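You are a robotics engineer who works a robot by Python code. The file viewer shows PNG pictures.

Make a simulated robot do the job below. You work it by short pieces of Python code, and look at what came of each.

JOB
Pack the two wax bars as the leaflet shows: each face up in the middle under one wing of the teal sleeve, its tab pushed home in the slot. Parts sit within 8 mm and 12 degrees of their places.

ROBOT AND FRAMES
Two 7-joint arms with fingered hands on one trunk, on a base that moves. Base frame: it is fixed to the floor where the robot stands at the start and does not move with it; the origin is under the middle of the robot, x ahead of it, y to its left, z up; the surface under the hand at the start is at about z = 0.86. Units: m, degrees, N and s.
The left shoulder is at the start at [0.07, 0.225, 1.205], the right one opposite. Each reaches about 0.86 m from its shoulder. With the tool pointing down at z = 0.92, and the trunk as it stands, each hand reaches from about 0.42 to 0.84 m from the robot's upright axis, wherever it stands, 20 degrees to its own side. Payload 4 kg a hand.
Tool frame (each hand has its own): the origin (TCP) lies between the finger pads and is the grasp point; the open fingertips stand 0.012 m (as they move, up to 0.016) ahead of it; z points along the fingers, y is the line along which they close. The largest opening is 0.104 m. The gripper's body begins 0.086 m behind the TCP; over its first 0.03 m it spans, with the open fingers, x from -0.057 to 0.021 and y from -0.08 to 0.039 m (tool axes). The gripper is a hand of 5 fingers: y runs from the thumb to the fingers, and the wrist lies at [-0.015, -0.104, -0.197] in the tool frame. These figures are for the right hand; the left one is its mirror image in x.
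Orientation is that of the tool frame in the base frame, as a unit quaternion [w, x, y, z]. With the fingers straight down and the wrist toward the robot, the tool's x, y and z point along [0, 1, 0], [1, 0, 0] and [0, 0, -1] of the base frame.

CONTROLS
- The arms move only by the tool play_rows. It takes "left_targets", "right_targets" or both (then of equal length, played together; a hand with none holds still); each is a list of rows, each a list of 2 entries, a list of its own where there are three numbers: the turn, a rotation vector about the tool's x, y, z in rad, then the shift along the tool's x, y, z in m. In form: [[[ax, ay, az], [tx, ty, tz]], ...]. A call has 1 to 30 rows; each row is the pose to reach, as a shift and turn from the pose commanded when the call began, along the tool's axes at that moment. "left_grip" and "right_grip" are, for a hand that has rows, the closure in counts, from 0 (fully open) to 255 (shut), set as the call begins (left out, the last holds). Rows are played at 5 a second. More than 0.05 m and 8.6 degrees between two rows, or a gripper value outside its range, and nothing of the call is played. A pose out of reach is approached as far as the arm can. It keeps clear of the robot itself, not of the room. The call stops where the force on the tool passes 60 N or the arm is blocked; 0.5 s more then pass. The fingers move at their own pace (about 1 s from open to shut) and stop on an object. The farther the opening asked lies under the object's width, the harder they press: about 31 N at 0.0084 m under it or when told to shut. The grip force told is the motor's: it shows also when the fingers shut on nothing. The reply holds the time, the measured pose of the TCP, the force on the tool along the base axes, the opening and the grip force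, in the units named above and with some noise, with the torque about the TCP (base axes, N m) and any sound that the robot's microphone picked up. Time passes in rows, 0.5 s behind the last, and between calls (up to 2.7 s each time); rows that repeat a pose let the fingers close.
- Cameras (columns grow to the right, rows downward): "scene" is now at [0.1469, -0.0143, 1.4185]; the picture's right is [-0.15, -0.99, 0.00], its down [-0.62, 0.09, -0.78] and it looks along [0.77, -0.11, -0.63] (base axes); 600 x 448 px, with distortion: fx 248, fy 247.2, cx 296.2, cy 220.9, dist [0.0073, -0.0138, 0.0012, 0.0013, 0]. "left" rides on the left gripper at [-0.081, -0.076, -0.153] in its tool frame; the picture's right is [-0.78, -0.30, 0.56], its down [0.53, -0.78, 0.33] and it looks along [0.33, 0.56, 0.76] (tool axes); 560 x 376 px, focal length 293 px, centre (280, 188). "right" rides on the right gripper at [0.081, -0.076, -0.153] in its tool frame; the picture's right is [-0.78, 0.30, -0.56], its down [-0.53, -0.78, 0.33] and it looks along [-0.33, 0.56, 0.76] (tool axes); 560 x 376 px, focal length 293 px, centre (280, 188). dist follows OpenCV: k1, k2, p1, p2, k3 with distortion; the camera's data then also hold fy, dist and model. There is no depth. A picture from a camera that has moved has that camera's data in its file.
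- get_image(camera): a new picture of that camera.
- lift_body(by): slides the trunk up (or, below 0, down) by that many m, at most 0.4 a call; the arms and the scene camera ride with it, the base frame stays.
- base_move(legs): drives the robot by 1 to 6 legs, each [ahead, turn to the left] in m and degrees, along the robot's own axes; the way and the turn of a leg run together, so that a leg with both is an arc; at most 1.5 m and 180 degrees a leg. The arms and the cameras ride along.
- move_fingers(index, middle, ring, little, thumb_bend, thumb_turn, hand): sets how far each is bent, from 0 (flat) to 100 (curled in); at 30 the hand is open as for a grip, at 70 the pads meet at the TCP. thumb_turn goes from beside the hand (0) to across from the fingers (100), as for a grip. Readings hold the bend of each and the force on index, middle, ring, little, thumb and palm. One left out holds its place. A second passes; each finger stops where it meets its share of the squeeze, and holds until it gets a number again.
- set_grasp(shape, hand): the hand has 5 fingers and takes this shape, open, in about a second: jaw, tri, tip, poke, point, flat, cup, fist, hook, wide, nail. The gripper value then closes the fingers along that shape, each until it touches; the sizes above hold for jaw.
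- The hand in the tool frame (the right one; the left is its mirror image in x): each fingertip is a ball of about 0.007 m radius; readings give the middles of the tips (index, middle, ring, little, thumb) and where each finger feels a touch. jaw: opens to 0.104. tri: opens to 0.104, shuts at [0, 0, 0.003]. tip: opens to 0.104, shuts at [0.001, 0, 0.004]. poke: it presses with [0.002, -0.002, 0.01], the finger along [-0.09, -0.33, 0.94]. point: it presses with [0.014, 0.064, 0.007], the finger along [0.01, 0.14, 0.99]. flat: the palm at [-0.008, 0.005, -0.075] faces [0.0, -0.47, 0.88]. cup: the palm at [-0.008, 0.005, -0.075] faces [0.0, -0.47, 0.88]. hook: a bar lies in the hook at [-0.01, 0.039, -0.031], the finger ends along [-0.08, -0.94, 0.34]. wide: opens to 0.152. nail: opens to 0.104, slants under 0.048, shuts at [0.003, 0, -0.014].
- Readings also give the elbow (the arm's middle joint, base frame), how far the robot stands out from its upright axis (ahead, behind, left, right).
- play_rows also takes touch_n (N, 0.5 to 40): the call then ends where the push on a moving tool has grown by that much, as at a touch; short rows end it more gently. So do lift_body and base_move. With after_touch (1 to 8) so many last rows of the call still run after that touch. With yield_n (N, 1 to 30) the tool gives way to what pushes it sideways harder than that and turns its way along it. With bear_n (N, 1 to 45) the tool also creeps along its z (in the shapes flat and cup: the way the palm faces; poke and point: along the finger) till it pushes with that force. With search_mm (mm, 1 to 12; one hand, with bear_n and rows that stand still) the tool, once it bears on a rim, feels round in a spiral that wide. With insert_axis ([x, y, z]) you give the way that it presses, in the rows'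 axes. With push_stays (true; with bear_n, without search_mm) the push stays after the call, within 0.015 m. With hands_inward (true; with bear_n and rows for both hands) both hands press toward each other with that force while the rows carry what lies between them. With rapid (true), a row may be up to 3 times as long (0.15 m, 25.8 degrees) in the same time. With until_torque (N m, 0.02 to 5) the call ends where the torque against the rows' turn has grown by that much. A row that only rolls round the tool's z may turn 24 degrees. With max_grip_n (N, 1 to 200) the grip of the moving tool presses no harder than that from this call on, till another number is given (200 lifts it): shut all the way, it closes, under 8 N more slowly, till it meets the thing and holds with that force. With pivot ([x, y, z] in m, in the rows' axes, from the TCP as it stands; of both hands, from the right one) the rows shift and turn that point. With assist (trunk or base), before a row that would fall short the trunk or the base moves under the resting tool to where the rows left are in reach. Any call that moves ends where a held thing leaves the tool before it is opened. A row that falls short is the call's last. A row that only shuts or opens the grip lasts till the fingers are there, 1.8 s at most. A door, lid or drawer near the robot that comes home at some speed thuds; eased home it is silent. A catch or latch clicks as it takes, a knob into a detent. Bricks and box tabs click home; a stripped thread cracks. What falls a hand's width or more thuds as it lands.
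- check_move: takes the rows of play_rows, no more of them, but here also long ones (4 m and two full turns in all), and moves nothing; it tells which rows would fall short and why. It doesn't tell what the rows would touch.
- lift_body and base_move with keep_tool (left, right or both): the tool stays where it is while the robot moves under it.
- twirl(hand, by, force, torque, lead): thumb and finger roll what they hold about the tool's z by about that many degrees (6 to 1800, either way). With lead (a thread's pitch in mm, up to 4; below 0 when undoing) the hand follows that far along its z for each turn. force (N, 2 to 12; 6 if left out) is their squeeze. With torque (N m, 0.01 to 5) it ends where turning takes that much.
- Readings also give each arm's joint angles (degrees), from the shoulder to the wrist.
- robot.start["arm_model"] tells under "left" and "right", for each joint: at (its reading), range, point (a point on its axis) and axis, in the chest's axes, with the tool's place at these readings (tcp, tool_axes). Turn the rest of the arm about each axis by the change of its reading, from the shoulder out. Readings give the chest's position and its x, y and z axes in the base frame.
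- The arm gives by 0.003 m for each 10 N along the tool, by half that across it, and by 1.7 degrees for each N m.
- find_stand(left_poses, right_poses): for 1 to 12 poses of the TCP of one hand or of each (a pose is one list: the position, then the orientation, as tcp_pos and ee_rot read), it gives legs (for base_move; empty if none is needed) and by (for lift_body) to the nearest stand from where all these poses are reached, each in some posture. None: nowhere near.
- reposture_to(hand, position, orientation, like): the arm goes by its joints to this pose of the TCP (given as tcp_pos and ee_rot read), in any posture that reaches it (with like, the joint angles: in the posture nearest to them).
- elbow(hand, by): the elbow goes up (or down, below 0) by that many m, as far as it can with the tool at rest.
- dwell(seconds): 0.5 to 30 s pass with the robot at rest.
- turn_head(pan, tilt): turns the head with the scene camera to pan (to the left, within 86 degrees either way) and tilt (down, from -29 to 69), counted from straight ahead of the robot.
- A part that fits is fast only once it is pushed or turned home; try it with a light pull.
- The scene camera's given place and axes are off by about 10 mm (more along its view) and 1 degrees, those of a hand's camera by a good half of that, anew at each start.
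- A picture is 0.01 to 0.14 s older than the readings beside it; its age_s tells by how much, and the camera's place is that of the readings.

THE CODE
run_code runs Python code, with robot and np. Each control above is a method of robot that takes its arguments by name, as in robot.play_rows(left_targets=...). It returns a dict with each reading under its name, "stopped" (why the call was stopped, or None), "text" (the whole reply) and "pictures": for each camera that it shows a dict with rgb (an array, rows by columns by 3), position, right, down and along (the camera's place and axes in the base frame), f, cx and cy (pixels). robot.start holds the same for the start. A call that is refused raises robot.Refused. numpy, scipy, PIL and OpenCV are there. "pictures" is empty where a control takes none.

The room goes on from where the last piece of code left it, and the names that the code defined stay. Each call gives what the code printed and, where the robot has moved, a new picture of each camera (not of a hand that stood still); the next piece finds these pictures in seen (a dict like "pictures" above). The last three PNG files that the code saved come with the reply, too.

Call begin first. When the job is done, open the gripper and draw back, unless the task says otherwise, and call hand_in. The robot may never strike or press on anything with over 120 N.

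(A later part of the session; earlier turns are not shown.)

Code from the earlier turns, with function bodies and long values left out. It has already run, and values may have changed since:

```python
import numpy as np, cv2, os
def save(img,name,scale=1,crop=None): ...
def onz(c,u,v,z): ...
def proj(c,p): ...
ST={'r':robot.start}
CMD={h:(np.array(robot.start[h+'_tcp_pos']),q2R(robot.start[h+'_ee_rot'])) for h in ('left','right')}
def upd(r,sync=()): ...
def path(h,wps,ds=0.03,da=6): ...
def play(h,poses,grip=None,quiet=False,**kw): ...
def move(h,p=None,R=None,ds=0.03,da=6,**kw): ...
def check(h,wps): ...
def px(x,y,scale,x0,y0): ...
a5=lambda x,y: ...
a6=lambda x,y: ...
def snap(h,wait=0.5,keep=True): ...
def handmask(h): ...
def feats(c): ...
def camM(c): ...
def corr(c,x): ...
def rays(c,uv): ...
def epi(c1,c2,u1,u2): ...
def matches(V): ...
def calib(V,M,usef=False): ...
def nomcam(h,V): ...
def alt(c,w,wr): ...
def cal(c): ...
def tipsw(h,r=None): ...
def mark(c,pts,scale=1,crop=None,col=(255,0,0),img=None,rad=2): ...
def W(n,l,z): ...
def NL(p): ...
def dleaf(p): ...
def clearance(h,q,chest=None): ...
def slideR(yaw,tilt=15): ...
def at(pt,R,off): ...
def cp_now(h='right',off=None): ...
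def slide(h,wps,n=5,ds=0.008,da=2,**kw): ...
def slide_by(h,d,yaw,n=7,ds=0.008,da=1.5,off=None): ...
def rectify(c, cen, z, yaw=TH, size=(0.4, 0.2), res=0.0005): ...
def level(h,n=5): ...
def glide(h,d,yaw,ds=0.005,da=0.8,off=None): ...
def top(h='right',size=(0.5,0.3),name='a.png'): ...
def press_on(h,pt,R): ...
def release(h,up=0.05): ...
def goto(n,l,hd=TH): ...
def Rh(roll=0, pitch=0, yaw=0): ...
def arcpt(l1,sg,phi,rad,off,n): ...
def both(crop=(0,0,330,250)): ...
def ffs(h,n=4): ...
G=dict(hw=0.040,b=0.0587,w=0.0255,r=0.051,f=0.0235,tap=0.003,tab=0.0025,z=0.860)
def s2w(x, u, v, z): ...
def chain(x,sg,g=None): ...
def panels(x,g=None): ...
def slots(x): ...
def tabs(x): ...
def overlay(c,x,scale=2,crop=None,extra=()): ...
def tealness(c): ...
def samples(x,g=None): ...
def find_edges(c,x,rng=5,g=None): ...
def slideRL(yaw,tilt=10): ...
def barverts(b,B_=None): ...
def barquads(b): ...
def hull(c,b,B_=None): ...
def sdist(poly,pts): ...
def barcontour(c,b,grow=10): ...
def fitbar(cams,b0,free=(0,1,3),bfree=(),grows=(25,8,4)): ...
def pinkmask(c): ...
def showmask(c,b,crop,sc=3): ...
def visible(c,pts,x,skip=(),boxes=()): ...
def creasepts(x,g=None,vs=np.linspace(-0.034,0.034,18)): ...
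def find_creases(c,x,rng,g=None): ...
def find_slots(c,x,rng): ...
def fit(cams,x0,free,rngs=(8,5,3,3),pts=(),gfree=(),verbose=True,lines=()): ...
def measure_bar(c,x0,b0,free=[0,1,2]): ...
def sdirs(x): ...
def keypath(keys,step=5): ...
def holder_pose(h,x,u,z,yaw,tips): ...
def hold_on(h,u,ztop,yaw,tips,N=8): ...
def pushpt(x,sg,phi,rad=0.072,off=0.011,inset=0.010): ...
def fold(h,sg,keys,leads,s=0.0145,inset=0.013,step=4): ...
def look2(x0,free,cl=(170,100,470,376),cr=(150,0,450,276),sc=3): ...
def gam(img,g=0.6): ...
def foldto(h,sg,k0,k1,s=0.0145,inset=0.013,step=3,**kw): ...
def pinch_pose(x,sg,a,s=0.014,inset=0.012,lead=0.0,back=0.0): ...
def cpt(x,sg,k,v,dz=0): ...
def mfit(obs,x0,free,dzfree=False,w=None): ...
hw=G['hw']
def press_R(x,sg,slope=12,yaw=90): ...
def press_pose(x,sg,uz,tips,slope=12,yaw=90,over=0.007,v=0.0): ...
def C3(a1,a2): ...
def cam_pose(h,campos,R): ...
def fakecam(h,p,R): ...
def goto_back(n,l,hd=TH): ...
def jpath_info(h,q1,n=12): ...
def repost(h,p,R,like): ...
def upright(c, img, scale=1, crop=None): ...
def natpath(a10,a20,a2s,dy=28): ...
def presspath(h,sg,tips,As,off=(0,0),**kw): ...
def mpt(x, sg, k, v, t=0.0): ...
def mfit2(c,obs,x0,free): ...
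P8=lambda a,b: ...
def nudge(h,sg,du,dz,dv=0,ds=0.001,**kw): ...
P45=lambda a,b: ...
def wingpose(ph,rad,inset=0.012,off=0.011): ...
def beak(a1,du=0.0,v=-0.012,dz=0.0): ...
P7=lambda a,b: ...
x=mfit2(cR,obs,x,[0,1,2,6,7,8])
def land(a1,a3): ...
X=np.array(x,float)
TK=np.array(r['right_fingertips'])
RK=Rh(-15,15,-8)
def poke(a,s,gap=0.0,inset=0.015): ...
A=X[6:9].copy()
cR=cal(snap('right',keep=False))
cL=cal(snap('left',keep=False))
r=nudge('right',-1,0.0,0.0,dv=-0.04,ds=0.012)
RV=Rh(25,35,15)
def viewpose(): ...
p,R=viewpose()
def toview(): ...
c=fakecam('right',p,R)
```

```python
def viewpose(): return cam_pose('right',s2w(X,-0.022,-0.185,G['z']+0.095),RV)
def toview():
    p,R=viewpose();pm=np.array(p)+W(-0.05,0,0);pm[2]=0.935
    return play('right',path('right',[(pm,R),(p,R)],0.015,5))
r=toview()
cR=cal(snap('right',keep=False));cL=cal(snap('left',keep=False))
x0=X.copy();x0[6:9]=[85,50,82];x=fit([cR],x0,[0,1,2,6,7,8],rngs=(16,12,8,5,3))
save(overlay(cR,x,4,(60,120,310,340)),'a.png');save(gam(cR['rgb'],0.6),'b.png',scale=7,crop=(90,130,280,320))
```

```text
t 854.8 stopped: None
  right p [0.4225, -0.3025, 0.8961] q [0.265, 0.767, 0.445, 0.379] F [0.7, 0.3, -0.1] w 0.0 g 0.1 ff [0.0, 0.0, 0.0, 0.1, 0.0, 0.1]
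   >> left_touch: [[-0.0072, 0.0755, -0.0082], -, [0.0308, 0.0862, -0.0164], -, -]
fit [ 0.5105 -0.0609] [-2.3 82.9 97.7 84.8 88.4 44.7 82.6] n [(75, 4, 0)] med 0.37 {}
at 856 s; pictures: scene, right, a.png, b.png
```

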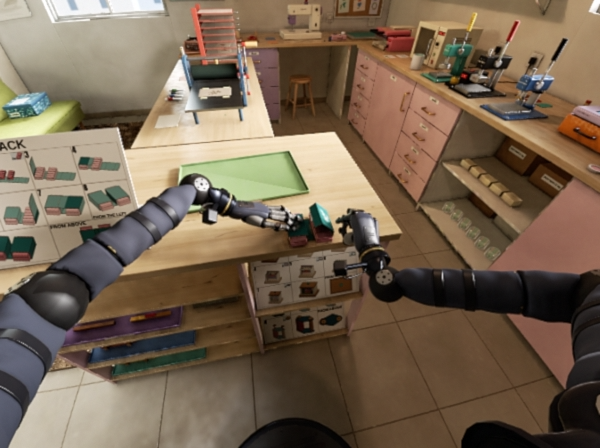

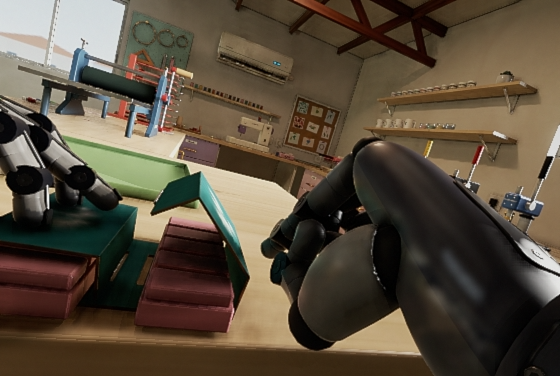

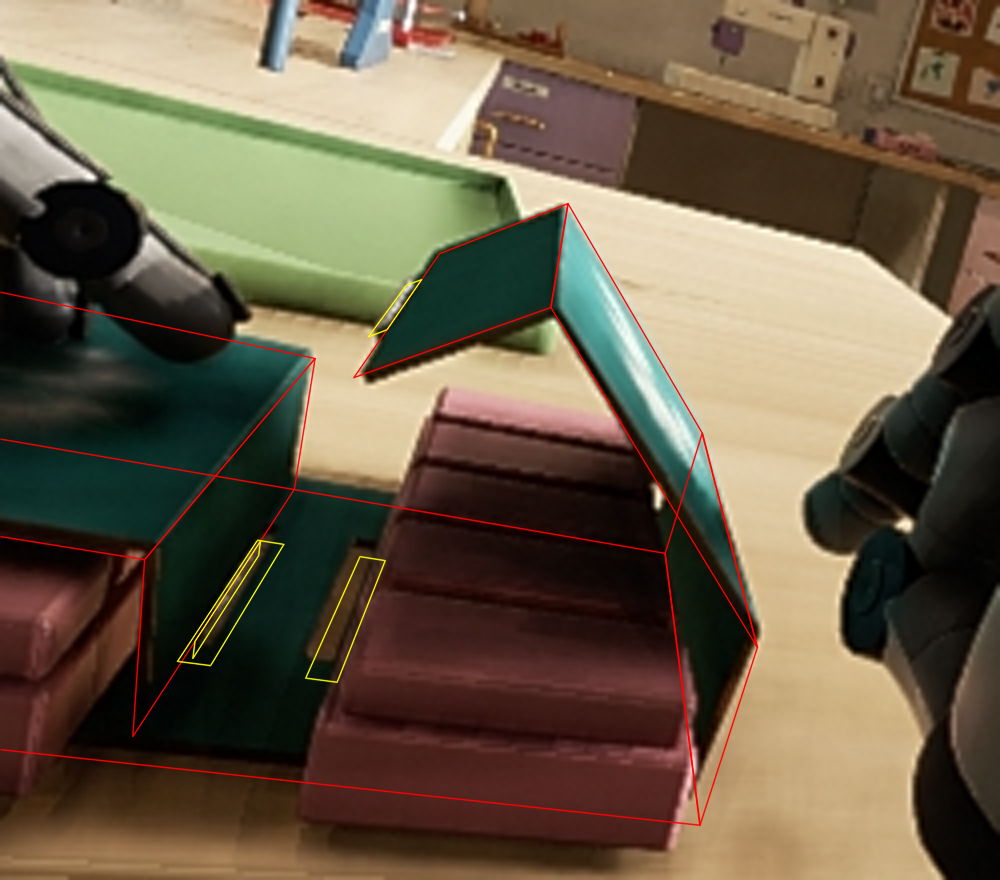

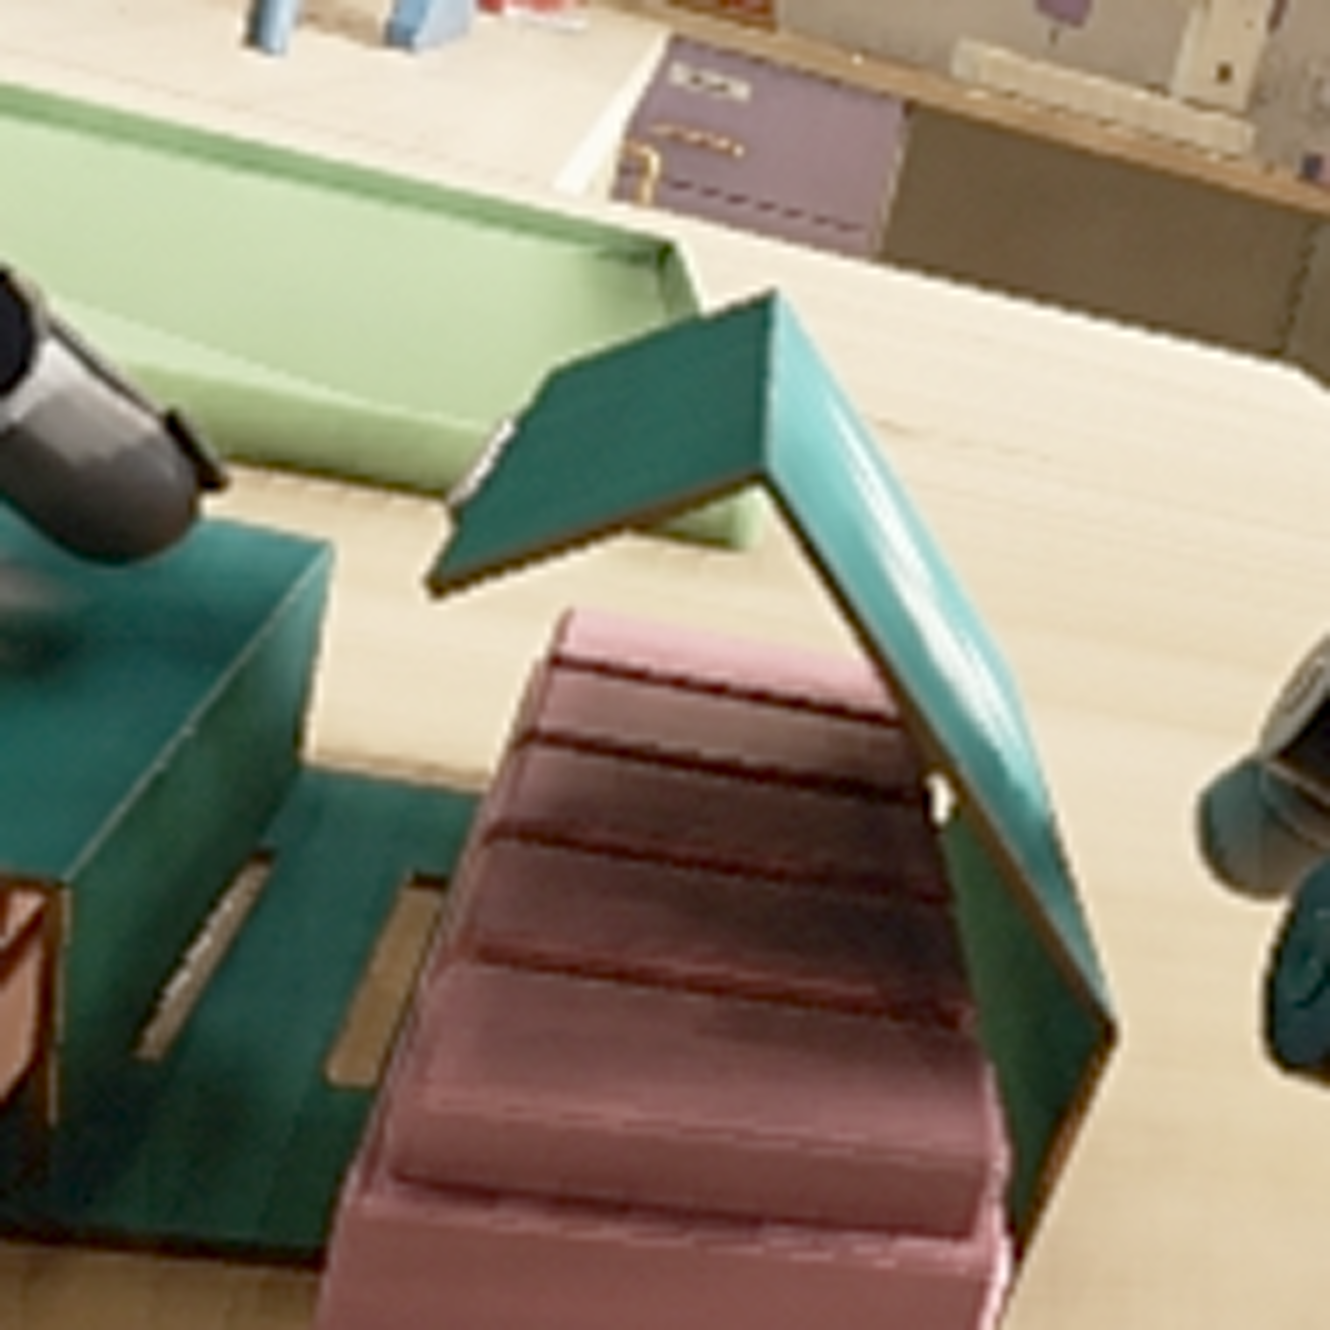

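```python
P7=lambda a,b:px(a,b,7,90,130)
obs=[(lambda x:s2w(x,-0.0059,-0.019,G['z']),P7(322,1083)),(lambda x:s2w(x,-0.0059,0.019,G['z']),P7(412,872)),(lambda x:s2w(x,0.0059,-0.019,G['z']),P7(158,1062)),(lambda x:s2w(x,0.0059,0.019,G['z']),P7(280,850)),
 (lambda x:mpt(x,-1,1,-hw),P7(1112,1036)),(lambda x:mpt(x,-1,2,-hw),P7(762,480)),(lambda x:mpt(x,-1,3,-hw+0.003),P7(430,588)),
 (lambda x:mpt(x,-1,2,hw,0.001),P7(777,287)),(lambda x:mpt(x,-1,3,hw-0.003,0.001),P7(553,373)),(lambda x:mpt(x,-1,4,-0.016,0.001),P7(447,500)),(lambda x:mpt(x,-1,4,0.016,0.001),P7(508,420)),
 (lambda x:mpt(x,1,2,-hw),P7(56,888)),(lambda x:mpt(x,1,2,hw,0.001),P7(331,543)),(lambda x:mpt(x,1,3,-hw+0.003),P7(42,1170))]
x0=X.copy();x0[6:9]=[80,50,80]
x=mfit2(cR,obs,x0,[0,1,2,6,7,8]);print(np.round(chain(x,-1)*1000,1),land(x[6],x[8]))
```

```text
[ 0.5163 -0.0596] [-1.5 82.9 97.7 84.8 83.2 50.7 81.2] res [ 0.5 -1.1 -0.1  0.3  0.8 -1.1  0.1  0.6  0.7 -0.2  0.2 -1.   0.2  0.1  1.2 -0.   0.1 -0.9 -0.6  1.1 -1.2  0.1 -0.  -0.6  0.  -0.8 -1.   1.8]
[[58.7  0. ]
 [61.7 25.3]
 [26.3 62. ]
 [ 7.1 48.5]
 [ 5.  47. ]] (95.3, np.float64(6.1))
at 856 s; pictures: none, as the robot has not moved
```

```python
X=np.array(x,float);A=X[6:9].copy()
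def poke(a,s,gap=0.0,inset=0.015,roll=-10):
    xx=X.copy();xx[6:9]=a;ch=chain(xx,-1);psi=np.radians(sum(a));d=np.array([np.cos(psi),np.sin(psi)]);m=np.array([np.sin(psi),-np.cos(psi)])
    q=ch[2]+s*d+(0.0065+gap)*m
    return at(s2w(X,-q[0],-hw+inset,G['z']-0.001+q[1]),Rh(roll,28,-6),TK[0])
def fromview():
    p,R=viewpose();pm=np.array(p)+W(-0.05,0,0);pm[2]=0.935;return pm,R
print(check('right',[fromview(),poke(A,0.018,0.012,-0.04),poke(A,0.018),poke((83,55,124),0.016,roll=-40)]))
r=play('right',path('right',[fromview(),poke(A,0.018,0.012,-0.04)],0.015,5),quiet=True)
r=move('right',*poke(A,0.018,0.007),ds=0.008,touch_n=3)
r=move('right',*poke(A,0.018,0.0),ds=0.002)
for k in range(1,9):
    t=k/8;a=A+(np.array([83,55,118])-A)*t
    r=play('right',[poke(a,0.018-0.002*t,roll=-10-30*t)],quiet=True);print(np.round(a),r['right_finger forces'],r.get('right_touch'))
cR=cal(snap('right',keep=False));cL=cal(snap('left',keep=False))
x0=X.copy();x0[6:9]=[83,55,118]
save(np.hstack([overlay(cL,x0,4,(170,20,370,227)),overlay(cR,x0,4,(160,169,385,376))]),'a.png')
```

```text
every row is in reach
right fingertips at the last pose, as now bent (base frame): [[0.436, -0.237, 0.905], [0.393, -0.228, 0.933], [0.384, -0.239, 0.944], [0.377, -0.247, 0.952], [0.4, -0.217, 0.922]]
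t 861.1 stopped: None
  right p [0.4365, -0.2269, 0.9248] q [0.457, 0.685, 0.517, 0.235] F [0.0, 0.2, -0.3] w 0.0 g 0.0 ff [0.0, 0.0, 0.0, 0.1, 0.0, 0.1]
   >> left_touch: [[-0.0066, 0.0767, -0.0084], -, [0.0314, 0.0857, -0.0149], -, -]
t 862.2 stopped: None
  right p [0.4358, -0.2302, 0.9209] q [0.457, 0.684, 0.517, 0.235] F [0.5, 0.7, -0.2] w 0.0 g 0.1 ff [0.1, 0.0, 0.0, 0.1, 0.0, 0.0]
   >> left_touch: [[-0.007, 0.0766, -0.0079], -, [0.0316, 0.0857, -0.0147], -, -]
[83. 51. 86.] [0.3, 0.0, 0.0, 0.0, 0.0, 0.1] [[-0.0016, -0.0057, 0.0045], None, None, None, None]
[83. 52. 90.] [0.1, 0.1, 0.0, 0.1, 0.1, 0.0] None
[83. 52. 95.] [0.2, 0.1, 0.0, 0.0, 0.0, 0.0] None
[ 83.  53. 100.] [0.7, 0.0, 0.0, 0.0, 0.0, 0.0] [[-0.0012, -0.0054, 0.0048], None, None, None, None]
[ 83.  53. 104.] [0.7, 0.0, 0.1, 0.1, 0.0, 0.1] [[-0.0009, -0.005, 0.0053], None, None, None, None]
[ 83.  54. 109.] [0.6, 0.0, 0.1, 0.0, 0.0, 0.0] [[0.0, -0.0052, 0.0034], None, None, None, None]
[ 83.  54. 113.] [0.5, 0.1, 0.1, 0.0, 0.0, 0.0] [[-0.0014, -0.0035, 0.0044], None, None, None, None]
[ 83.  55. 118.] [0.9, 0.0, 0.1, 0.0, 0.0, 0.1] [[-0.0012, -0.0007, 0.006], None, None, None, None]
at 870 s; pictures: scene, right, a.png
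```

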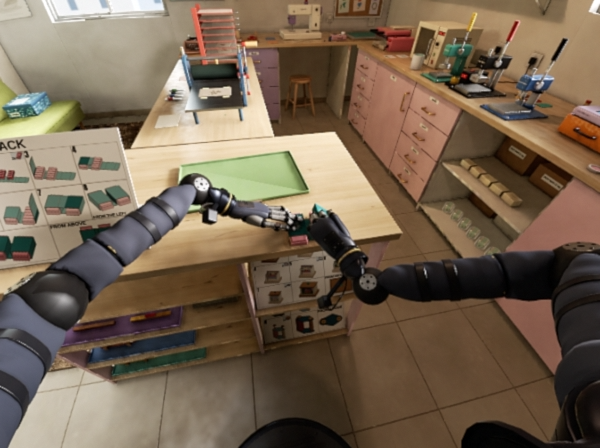

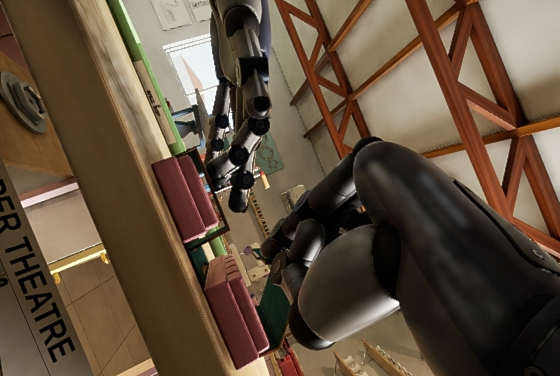

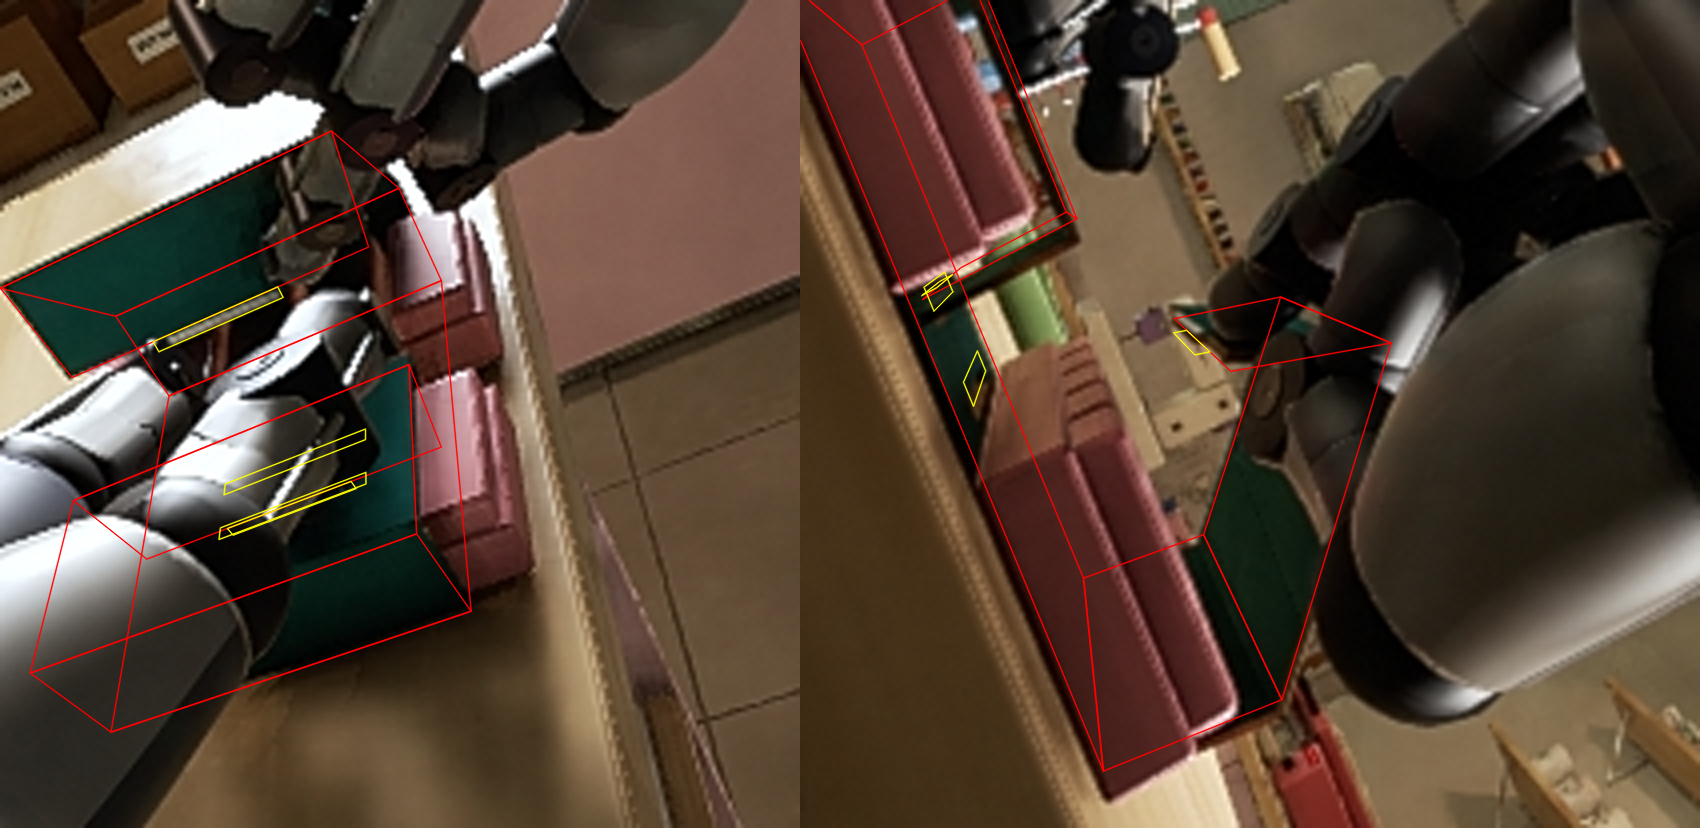

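```python
for a3 in (122,126,130):
    r=play('right',[poke((83,55,a3),0.016,roll=-40)],quiet=True);print(a3,r['right_finger forces'],r.get('right_touch'))
cR=cal(snap('right',keep=False));cL=cal(snap('left',keep=False))
x0=X.copy();x0[6:9]=[83,55,126]
save(np.hstack([overlay(cL,x0,4,(170,20,370,227)),overlay(cR,x0,4,(160,169,385,376))]),'a.png')
r=play('right',[poke(np.array([83,55,130])+(np.array([83,51,88])-[83,55,130])*t,0.016+0.002*t,roll=-40+25*t) for t in np.linspace(0.125,1,8)],quiet=True)
r=move('right',*poke((83,51,85),0.018,0.010,roll=-15),ds=0.004,quiet=True)
r=move('right',*poke((83,51,85),0.018,0.012,-0.035,roll=-15),ds=0.012,quiet=True)
r=toview()
cR=cal(snap('right',keep=False));save(gam(cR['rgb'],0.6),'b.png',scale=7,crop=(90,140,280,330))
```

```text
122 [1.3, 0.0, 0.0, 0.0, 0.0, 0.0] [[-0.0016, -0.005, 0.0039], None, None, None, None]
126 [1.4, 0.0, 0.0, 0.0, 0.0, 0.1] [[-0.0009, -0.0058, 0.0032], None, None, None, None]
130 [1.1, 0.0, 0.0, 0.0, 0.0, 0.0] [[-0.0025, -0.0054, 0.0045], None, None, None, None]
t 880.0 stopped: None
  right p [0.4195, -0.3023, 0.8969] q [0.265, 0.767, 0.445, 0.379] F [-0.9, 0.1, 0.0] w 0.0 g 0.0 ff [0.0, 0.0, 0.0, 0.0, 0.0, 0.0]
   >> left_touch: [[-0.0067, 0.0761, -0.0084], -, [0.0302, 0.0861, -0.0159], -, -]
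at 880 s; pictures: scene, right, a.png, b.png
```

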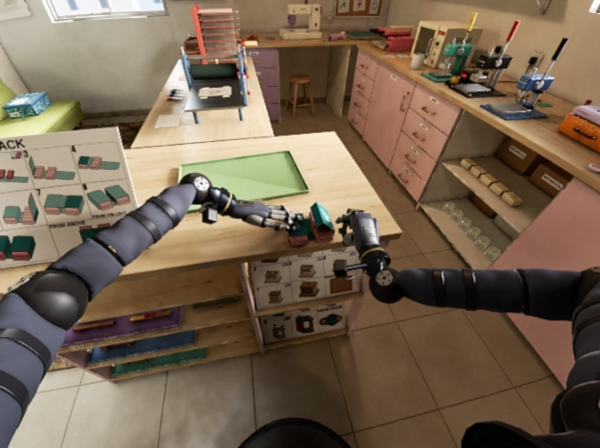

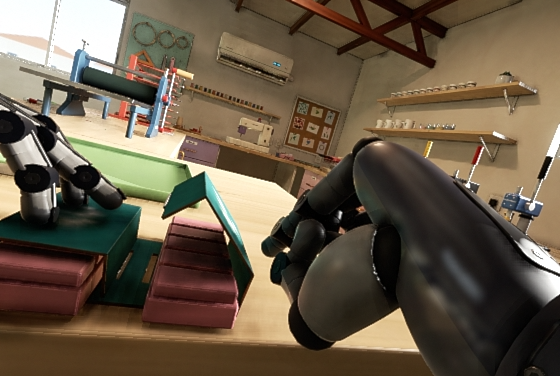

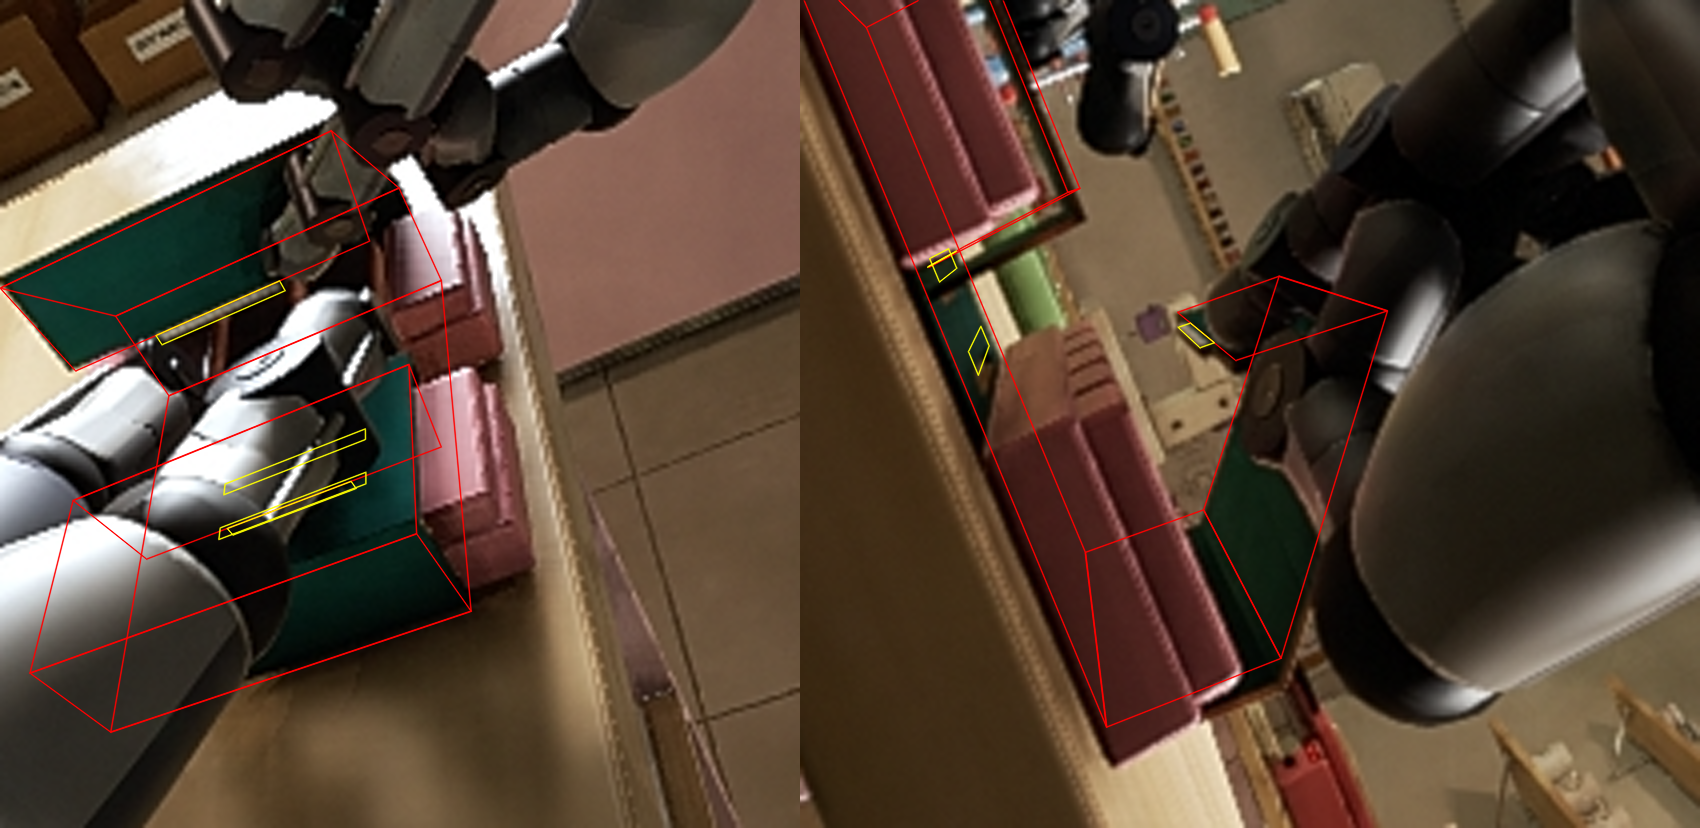

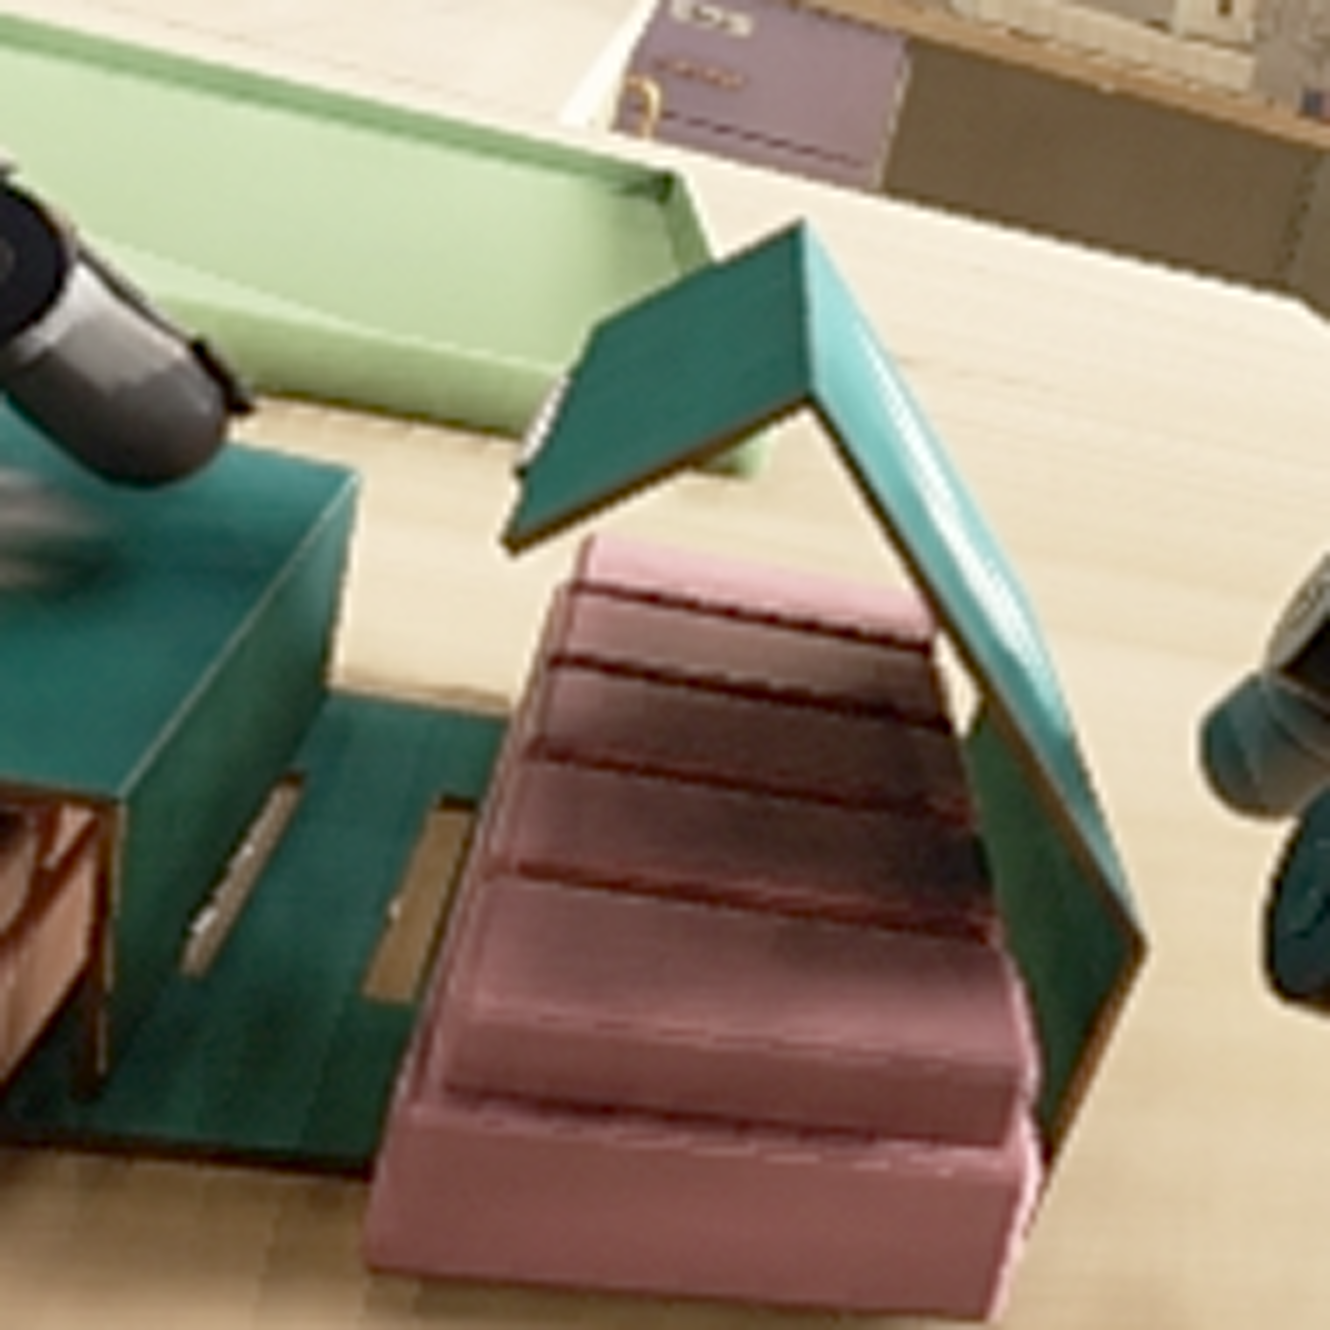

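```python
P7=lambda a,b:px(a,b,7,90,140)
obs=[(lambda x:s2w(x,-0.0059,-0.019,G['z']),P7(361,998)),(lambda x:s2w(x,-0.0059,0.019,G['z']),P7(437,795)),(lambda x:s2w(x,0.0059,-0.019,G['z']),P7(202,978)),(lambda x:s2w(x,0.0059,0.019,G['z']),P7(309,772)),
 (lambda x:mpt(x,-1,1,-hw),P7(1141,952)),(lambda x:mpt(x,-1,2,-hw),P7(808,400)),(lambda x:mpt(x,-1,3,-hw+0.003),P7(506,545)),
 (lambda x:mpt(x,-1,2,hw,0.001),P7(803,216)),(lambda x:mpt(x,-1,3,hw-0.003,0.001),P7(597,325)),(lambda x:mpt(x,-1,4,-0.016,0.001),P7(513,468)),(lambda x:mpt(x,-1,4,0.016,0.001),P7(561,379)),
 (lambda x:mpt(x,1,2,-hw),P7(111,805)),(lambda x:mpt(x,1,2,hw,0.001),P7(358,472)),(lambda x:mpt(x,1,3,-hw+0.003),P7(88,1092))]
x0=X.copy();x0[6:9]=[83,50,88]
x=mfit2(cR,obs,x0,[0,1,2,6,7,8]);print(np.round(chain(x,-1)*1000,1),land(x[6],x[8]))
```

```text
[ 0.5175 -0.0626] [-1.1 82.9 97.7 84.8 82.6 50.2 89.6] res [ 0.1 -0.8  0.   0.5  0.4 -0.8  0.1  1.  -0.6 -0.3  0.3 -0.   0.5  0.3  1.2  0.4  0.1 -0.4 -0.5  0.2 -1.1  0.2 -0.2  0.  -0.4 -0.4 -0.1  0.5]
[[58.7  0. ]
 [62.  25.3]
 [27.4 62.7]
 [10.  46.9]
 [ 8.1 45.2]] (95.5, np.float64(10.0))
at 880 s; pictures: none, as the robot has not moved
```

```python
X=np.array(x,float)
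RW=Rh(15,35,20)
def wallpose(a1,du=0.0,v=-0.012,dz=0.0):
    c=np.array([G['b']+G['w']*np.cos(np.radians(a1))+0.0075+du,G['w']*np.sin(np.radians(a1))-0.004+dz])
    return at(s2w(X,-c[0],v,G['z']-0.001+c[1]),RW,TK[0])
r=move('right',*wallpose(83,0.012),ds=0.005,da=3)
r=move('right',*wallpose(83,0.003),ds=0.002,quiet=True);print(r['right_finger forces'])
log=[]
for i in range(14):
    r=nudge('right',-1,-0.0008,0.0);log.append(sum(r['right_finger forces']))
    if log[-1]>2.7: break
print(r.get('right_touch'))
cR=cal(snap('right',keep=False));x=fit([cR],X,[0,1,2,6,7,8],rngs=(8,5,3))
save(overlay(cR,x,4,(100,120,350,340)),'a.png')
```

```text
t 881.8 stopped: None
  right p [0.4234, -0.3079, 0.8818] q [0.283, 0.703, 0.54, 0.367] F [-0.4, -0.2, 0.5] w 0.0 g 0.1 ff [0.1, 0.1, 0.1, 0.0, 0.0, 0.0]
   >> left_touch: [[-0.0068, 0.077, -0.0086], -, [0.0299, 0.086, -0.016], -, -]
[0.0, 0.0, 0.0, 0.0, 0.1, 0.0]
nudge -0.0008 0.0 [0.0, 0.0, 0.1, 0.0, 0.1, 0.0] [-0.7, -0.5, -0.3] None [ 0.5024 -0.1372  0.8829] []
nudge -0.0008 0.0 [0.1, 0.0, 0.0, 0.0, 0.1, 0.0] [-1.0, -0.7, -0.2] None [ 0.5024 -0.1371  0.883 ] []
nudge -0.0008 0.0 [0.0, 0.0, 0.0, 0.0, 0.0, 0.0] [-0.7, 0.4, 0.5] None [ 0.5038 -0.1365  0.8825] []
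nudge -0.0008 0.0 [0.1, 0.0, 0.0, 0.0, 0.1, 0.0] [0.0, -0.5, 1.3] None [ 0.503  -0.1342  0.8823] []
nudge -0.0008 0.0 [1.3, 0.0, 0.1, 0.0, 0.0, 0.0] [-0.2, -1.2, 0.7] None [ 0.5036 -0.1342  0.8824] []
nudge -0.0008 0.0 [1.9, 0.0, 0.1, 0.0, 0.1, 0.0] [-0.2, -2.0, -0.9] None [ 0.5011 -0.1333  0.8832] []
nudge -0.0008 0.0 [2.0, 0.0, 0.0, 0.0, 0.0, 0.0] [-0.6, -2.4, -1.0] None [ 0.5012 -0.1332  0.8834] []
nudge -0.0008 0.0 [2.1, 0.1, 0.0, 0.1, 0.1, 0.0] [-1.0, -1.5, -0.1] None [ 0.5023 -0.1322  0.8841] []
nudge -0.0008 0.0 [1.9, 0.1, 0.0, 0.1, 0.0, 0.1] [-0.8, -1.8, 0.0] None [ 0.5014 -0.1313  0.8835] []
nudge -0.0008 0.0 [2.2, 0.0, 0.1, 0.0, 0.0, 0.0] [-1.1, -1.5, -1.1] None [ 0.5021 -0.1311  0.8838] []
nudge -0.0008 0.0 [2.0, 0.0, 0.1, 0.0, 0.1, 0.0] [-1.2, -0.6, -0.7] None [ 0.502  -0.1291  0.8843] []
nudge -0.0008 0.0 [1.8, 0.1, 0.0, 0.0, 0.1, 0.0] [0.7, -1.3, 0.1] None [ 0.503  -0.1288  0.8849] []
nudge -0.0008 0.0 [2.4, 0.0, 0.0, 0.0, 0.0, 0.0] [-0.6, -2.0, 0.9] None [ 0.5027 -0.1274  0.8842] []
nudge -0.0008 0.0 [2.9, 0.0, 0.0, 0.0, 0.0, 0.0] [-0.4, -2.8, 1.3] None [ 0.5029 -0.1272  0.8844] []
[[0.0082, -0.0053, 0.0056], None, None, None, None]
fit [ 0.507  -0.0615] [-2.2 82.9 97.7 84.8 98.1 49.6 63.4] n [(41, 1, 0)] med 0.31 {}
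at 892 s; pictures: scene, right, a.png
```

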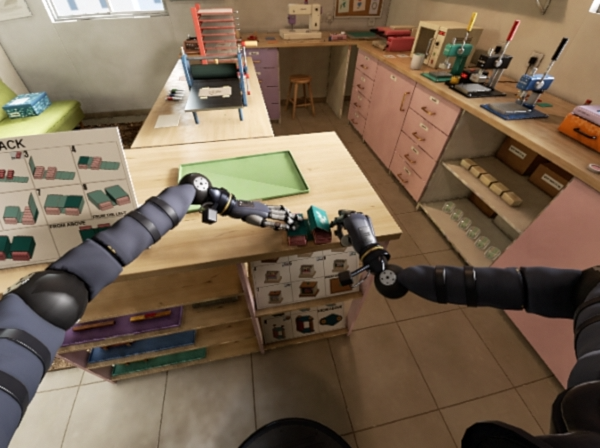

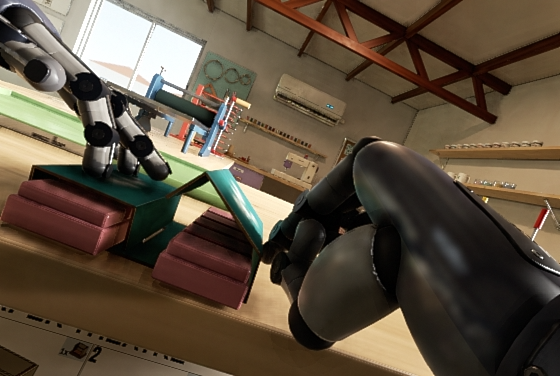

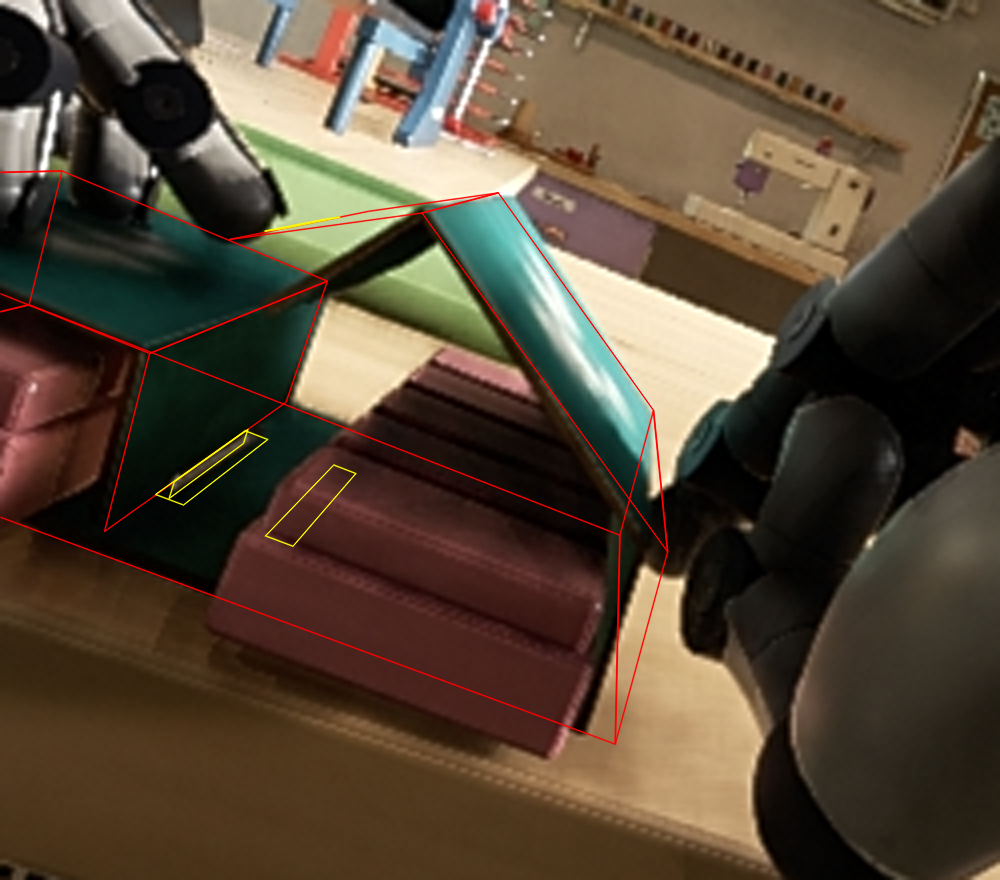

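```python
r=nudge('right',-1,0.015,0.002,ds=0.003)
r=move('right',*viewpose(),ds=0.006,da=4)
cR=cal(snap('right',keep=False));save(gam(cR['rgb'],0.6),'b.png',scale=7,crop=(80,140,270,330))
```

```text
nudge 0.015 0.002 [0.0, 0.1, 0.0, 0.0, 0.1, 0.0] [-0.2, -0.4, 0.2] None [ 0.5025 -0.1394  0.8862] []
t 895.2 stopped: None
  right p [0.4192, -0.3051, 0.8986] q [0.265, 0.767, 0.445, 0.379] F [0.3, -0.1, 1.4] w 0.0 g 0.2 ff [0.0, 0.0, 0.0, 0.1, 0.0, 0.0]
   >> left_touch: [[-0.0066, 0.0757, -0.0079], -, [0.0309, 0.0861, -0.0143], -, -]
at 896 s; pictures: scene, right, b.png
```

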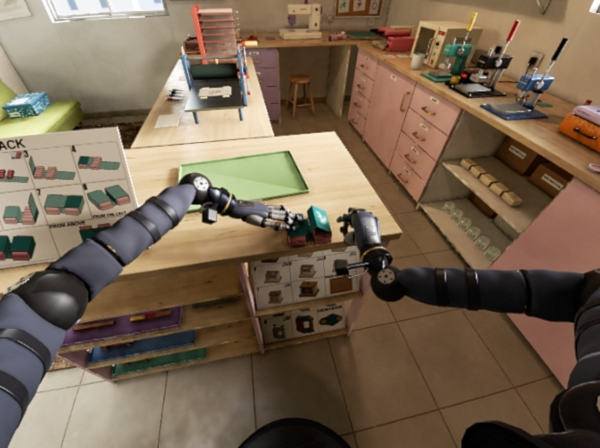

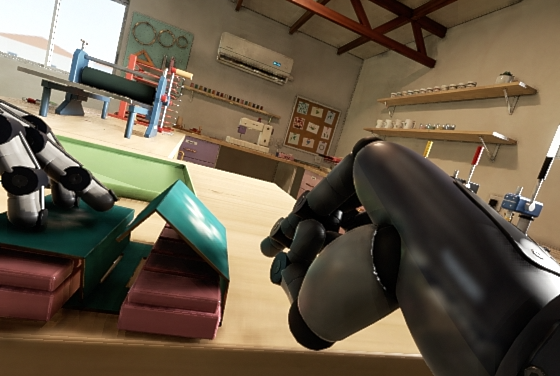

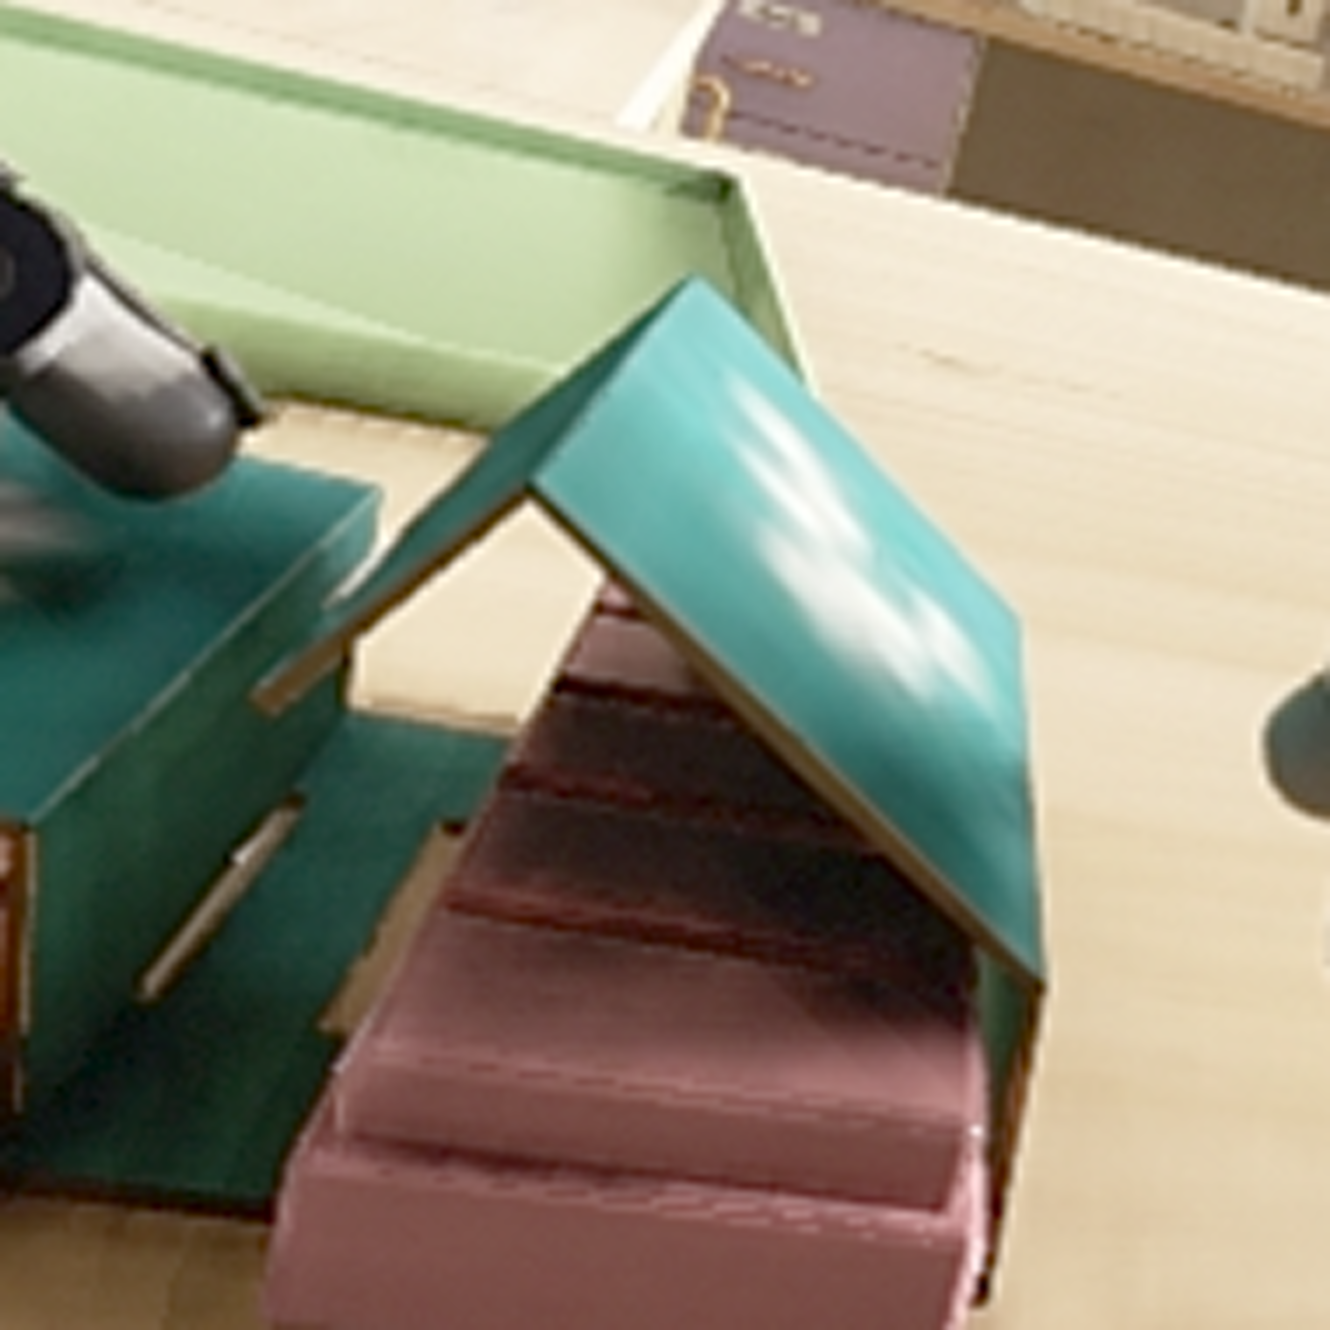

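```python
P7=lambda a,b:px(a,b,7,80,140)
obs=[(lambda x:s2w(x,-0.0059,-0.019,G['z']),P7(316,1028)),(lambda x:s2w(x,-0.0059,0.019,G['z']),P7(443,820)),(lambda x:s2w(x,0.0059,-0.019,G['z']),P7(152,1003)),(lambda x:s2w(x,0.0059,0.019,G['z']),P7(308,798)),
 (lambda x:s2w(x,-G['b'],-hw,G['z']-0.001),P7(982,1300)),(lambda x:mpt(x,-1,1,-hw),P7(1038,985)),(lambda x:mpt(x,-1,2,-hw),P7(528,488)),(lambda x:mpt(x,-1,3,-hw+0.003),P7(260,703)),
 (lambda x:mpt(x,-1,2,hw,0.001),P7(695,274)),(lambda x:mpt(x,-1,1,hw,0.001),P7(1020,622)),(lambda x:mpt(x,-1,4,-0.016,0.001),P7(324,604)),
 (lambda x:mpt(x,1,2,-hw),P7(22,833)),(lambda x:mpt(x,1,2,hw,0.001),P7(381,492)),(lambda x:mpt(x,1,3,-hw+0.003),P7(8,1120))]
x0=X.copy();x0[6:9]=[95,50,88]
x=mfit2(cR,obs,x0,[0,1,2,6,7,8]);print(np.round(chain(x,-1)*1000,1),land(x[6],x[8]))
def suv(x,p):
    ev,eu=sdirs(x);d=p-s2w(x,0,0,G['z']);return np.round(np.array([d@eu,d@ev,d[2]])*1000,1)
for uv in [(120,325),(215,338)]: print('bar bottom corner',suv(x,onz(cR,np.array(uv,float),G['z'])))
save(gam(cR['rgb'],0.6),'b.png',scale=7,crop=(100,270,240,360))
```

```text
[ 0.5141 -0.0593] [-4.  82.9 97.7 84.8 95.2 50.3 89.4] res [ 0.7 -0.4 -0.4  0.3  1.  -0.3  0.3  0.2 -0.3  0.  -0.2  0.4 -0.2 -0.   0.3 -0.5  0.2  0.   0.4  0.  -0.4  0.5 -0.2 -0.8 -0.9 -1.3 -0.3  1.3]
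[[58.7  0. ]
 [56.4 25.4]
 [14.4 54.4]
 [ 0.9 35.1]
 [-0.6 33.1]] (83.1, np.float64(4.4))
Traceback (most recent call last):
  File "code153", line 10, in <module>
    for uv in [(120,325),(215,338)]: print('bar bottom corner',suv(x,onz(cR,np.array(uv,float),G['z'])))
                                                                     ~~~^^^^^^^^^^^^^^^^^^^^^^^^^^^^^^
TypeError: onz() missing 1 required positional argument: 'z'
at 896 s; pictures: none, as the robot has not moved
```

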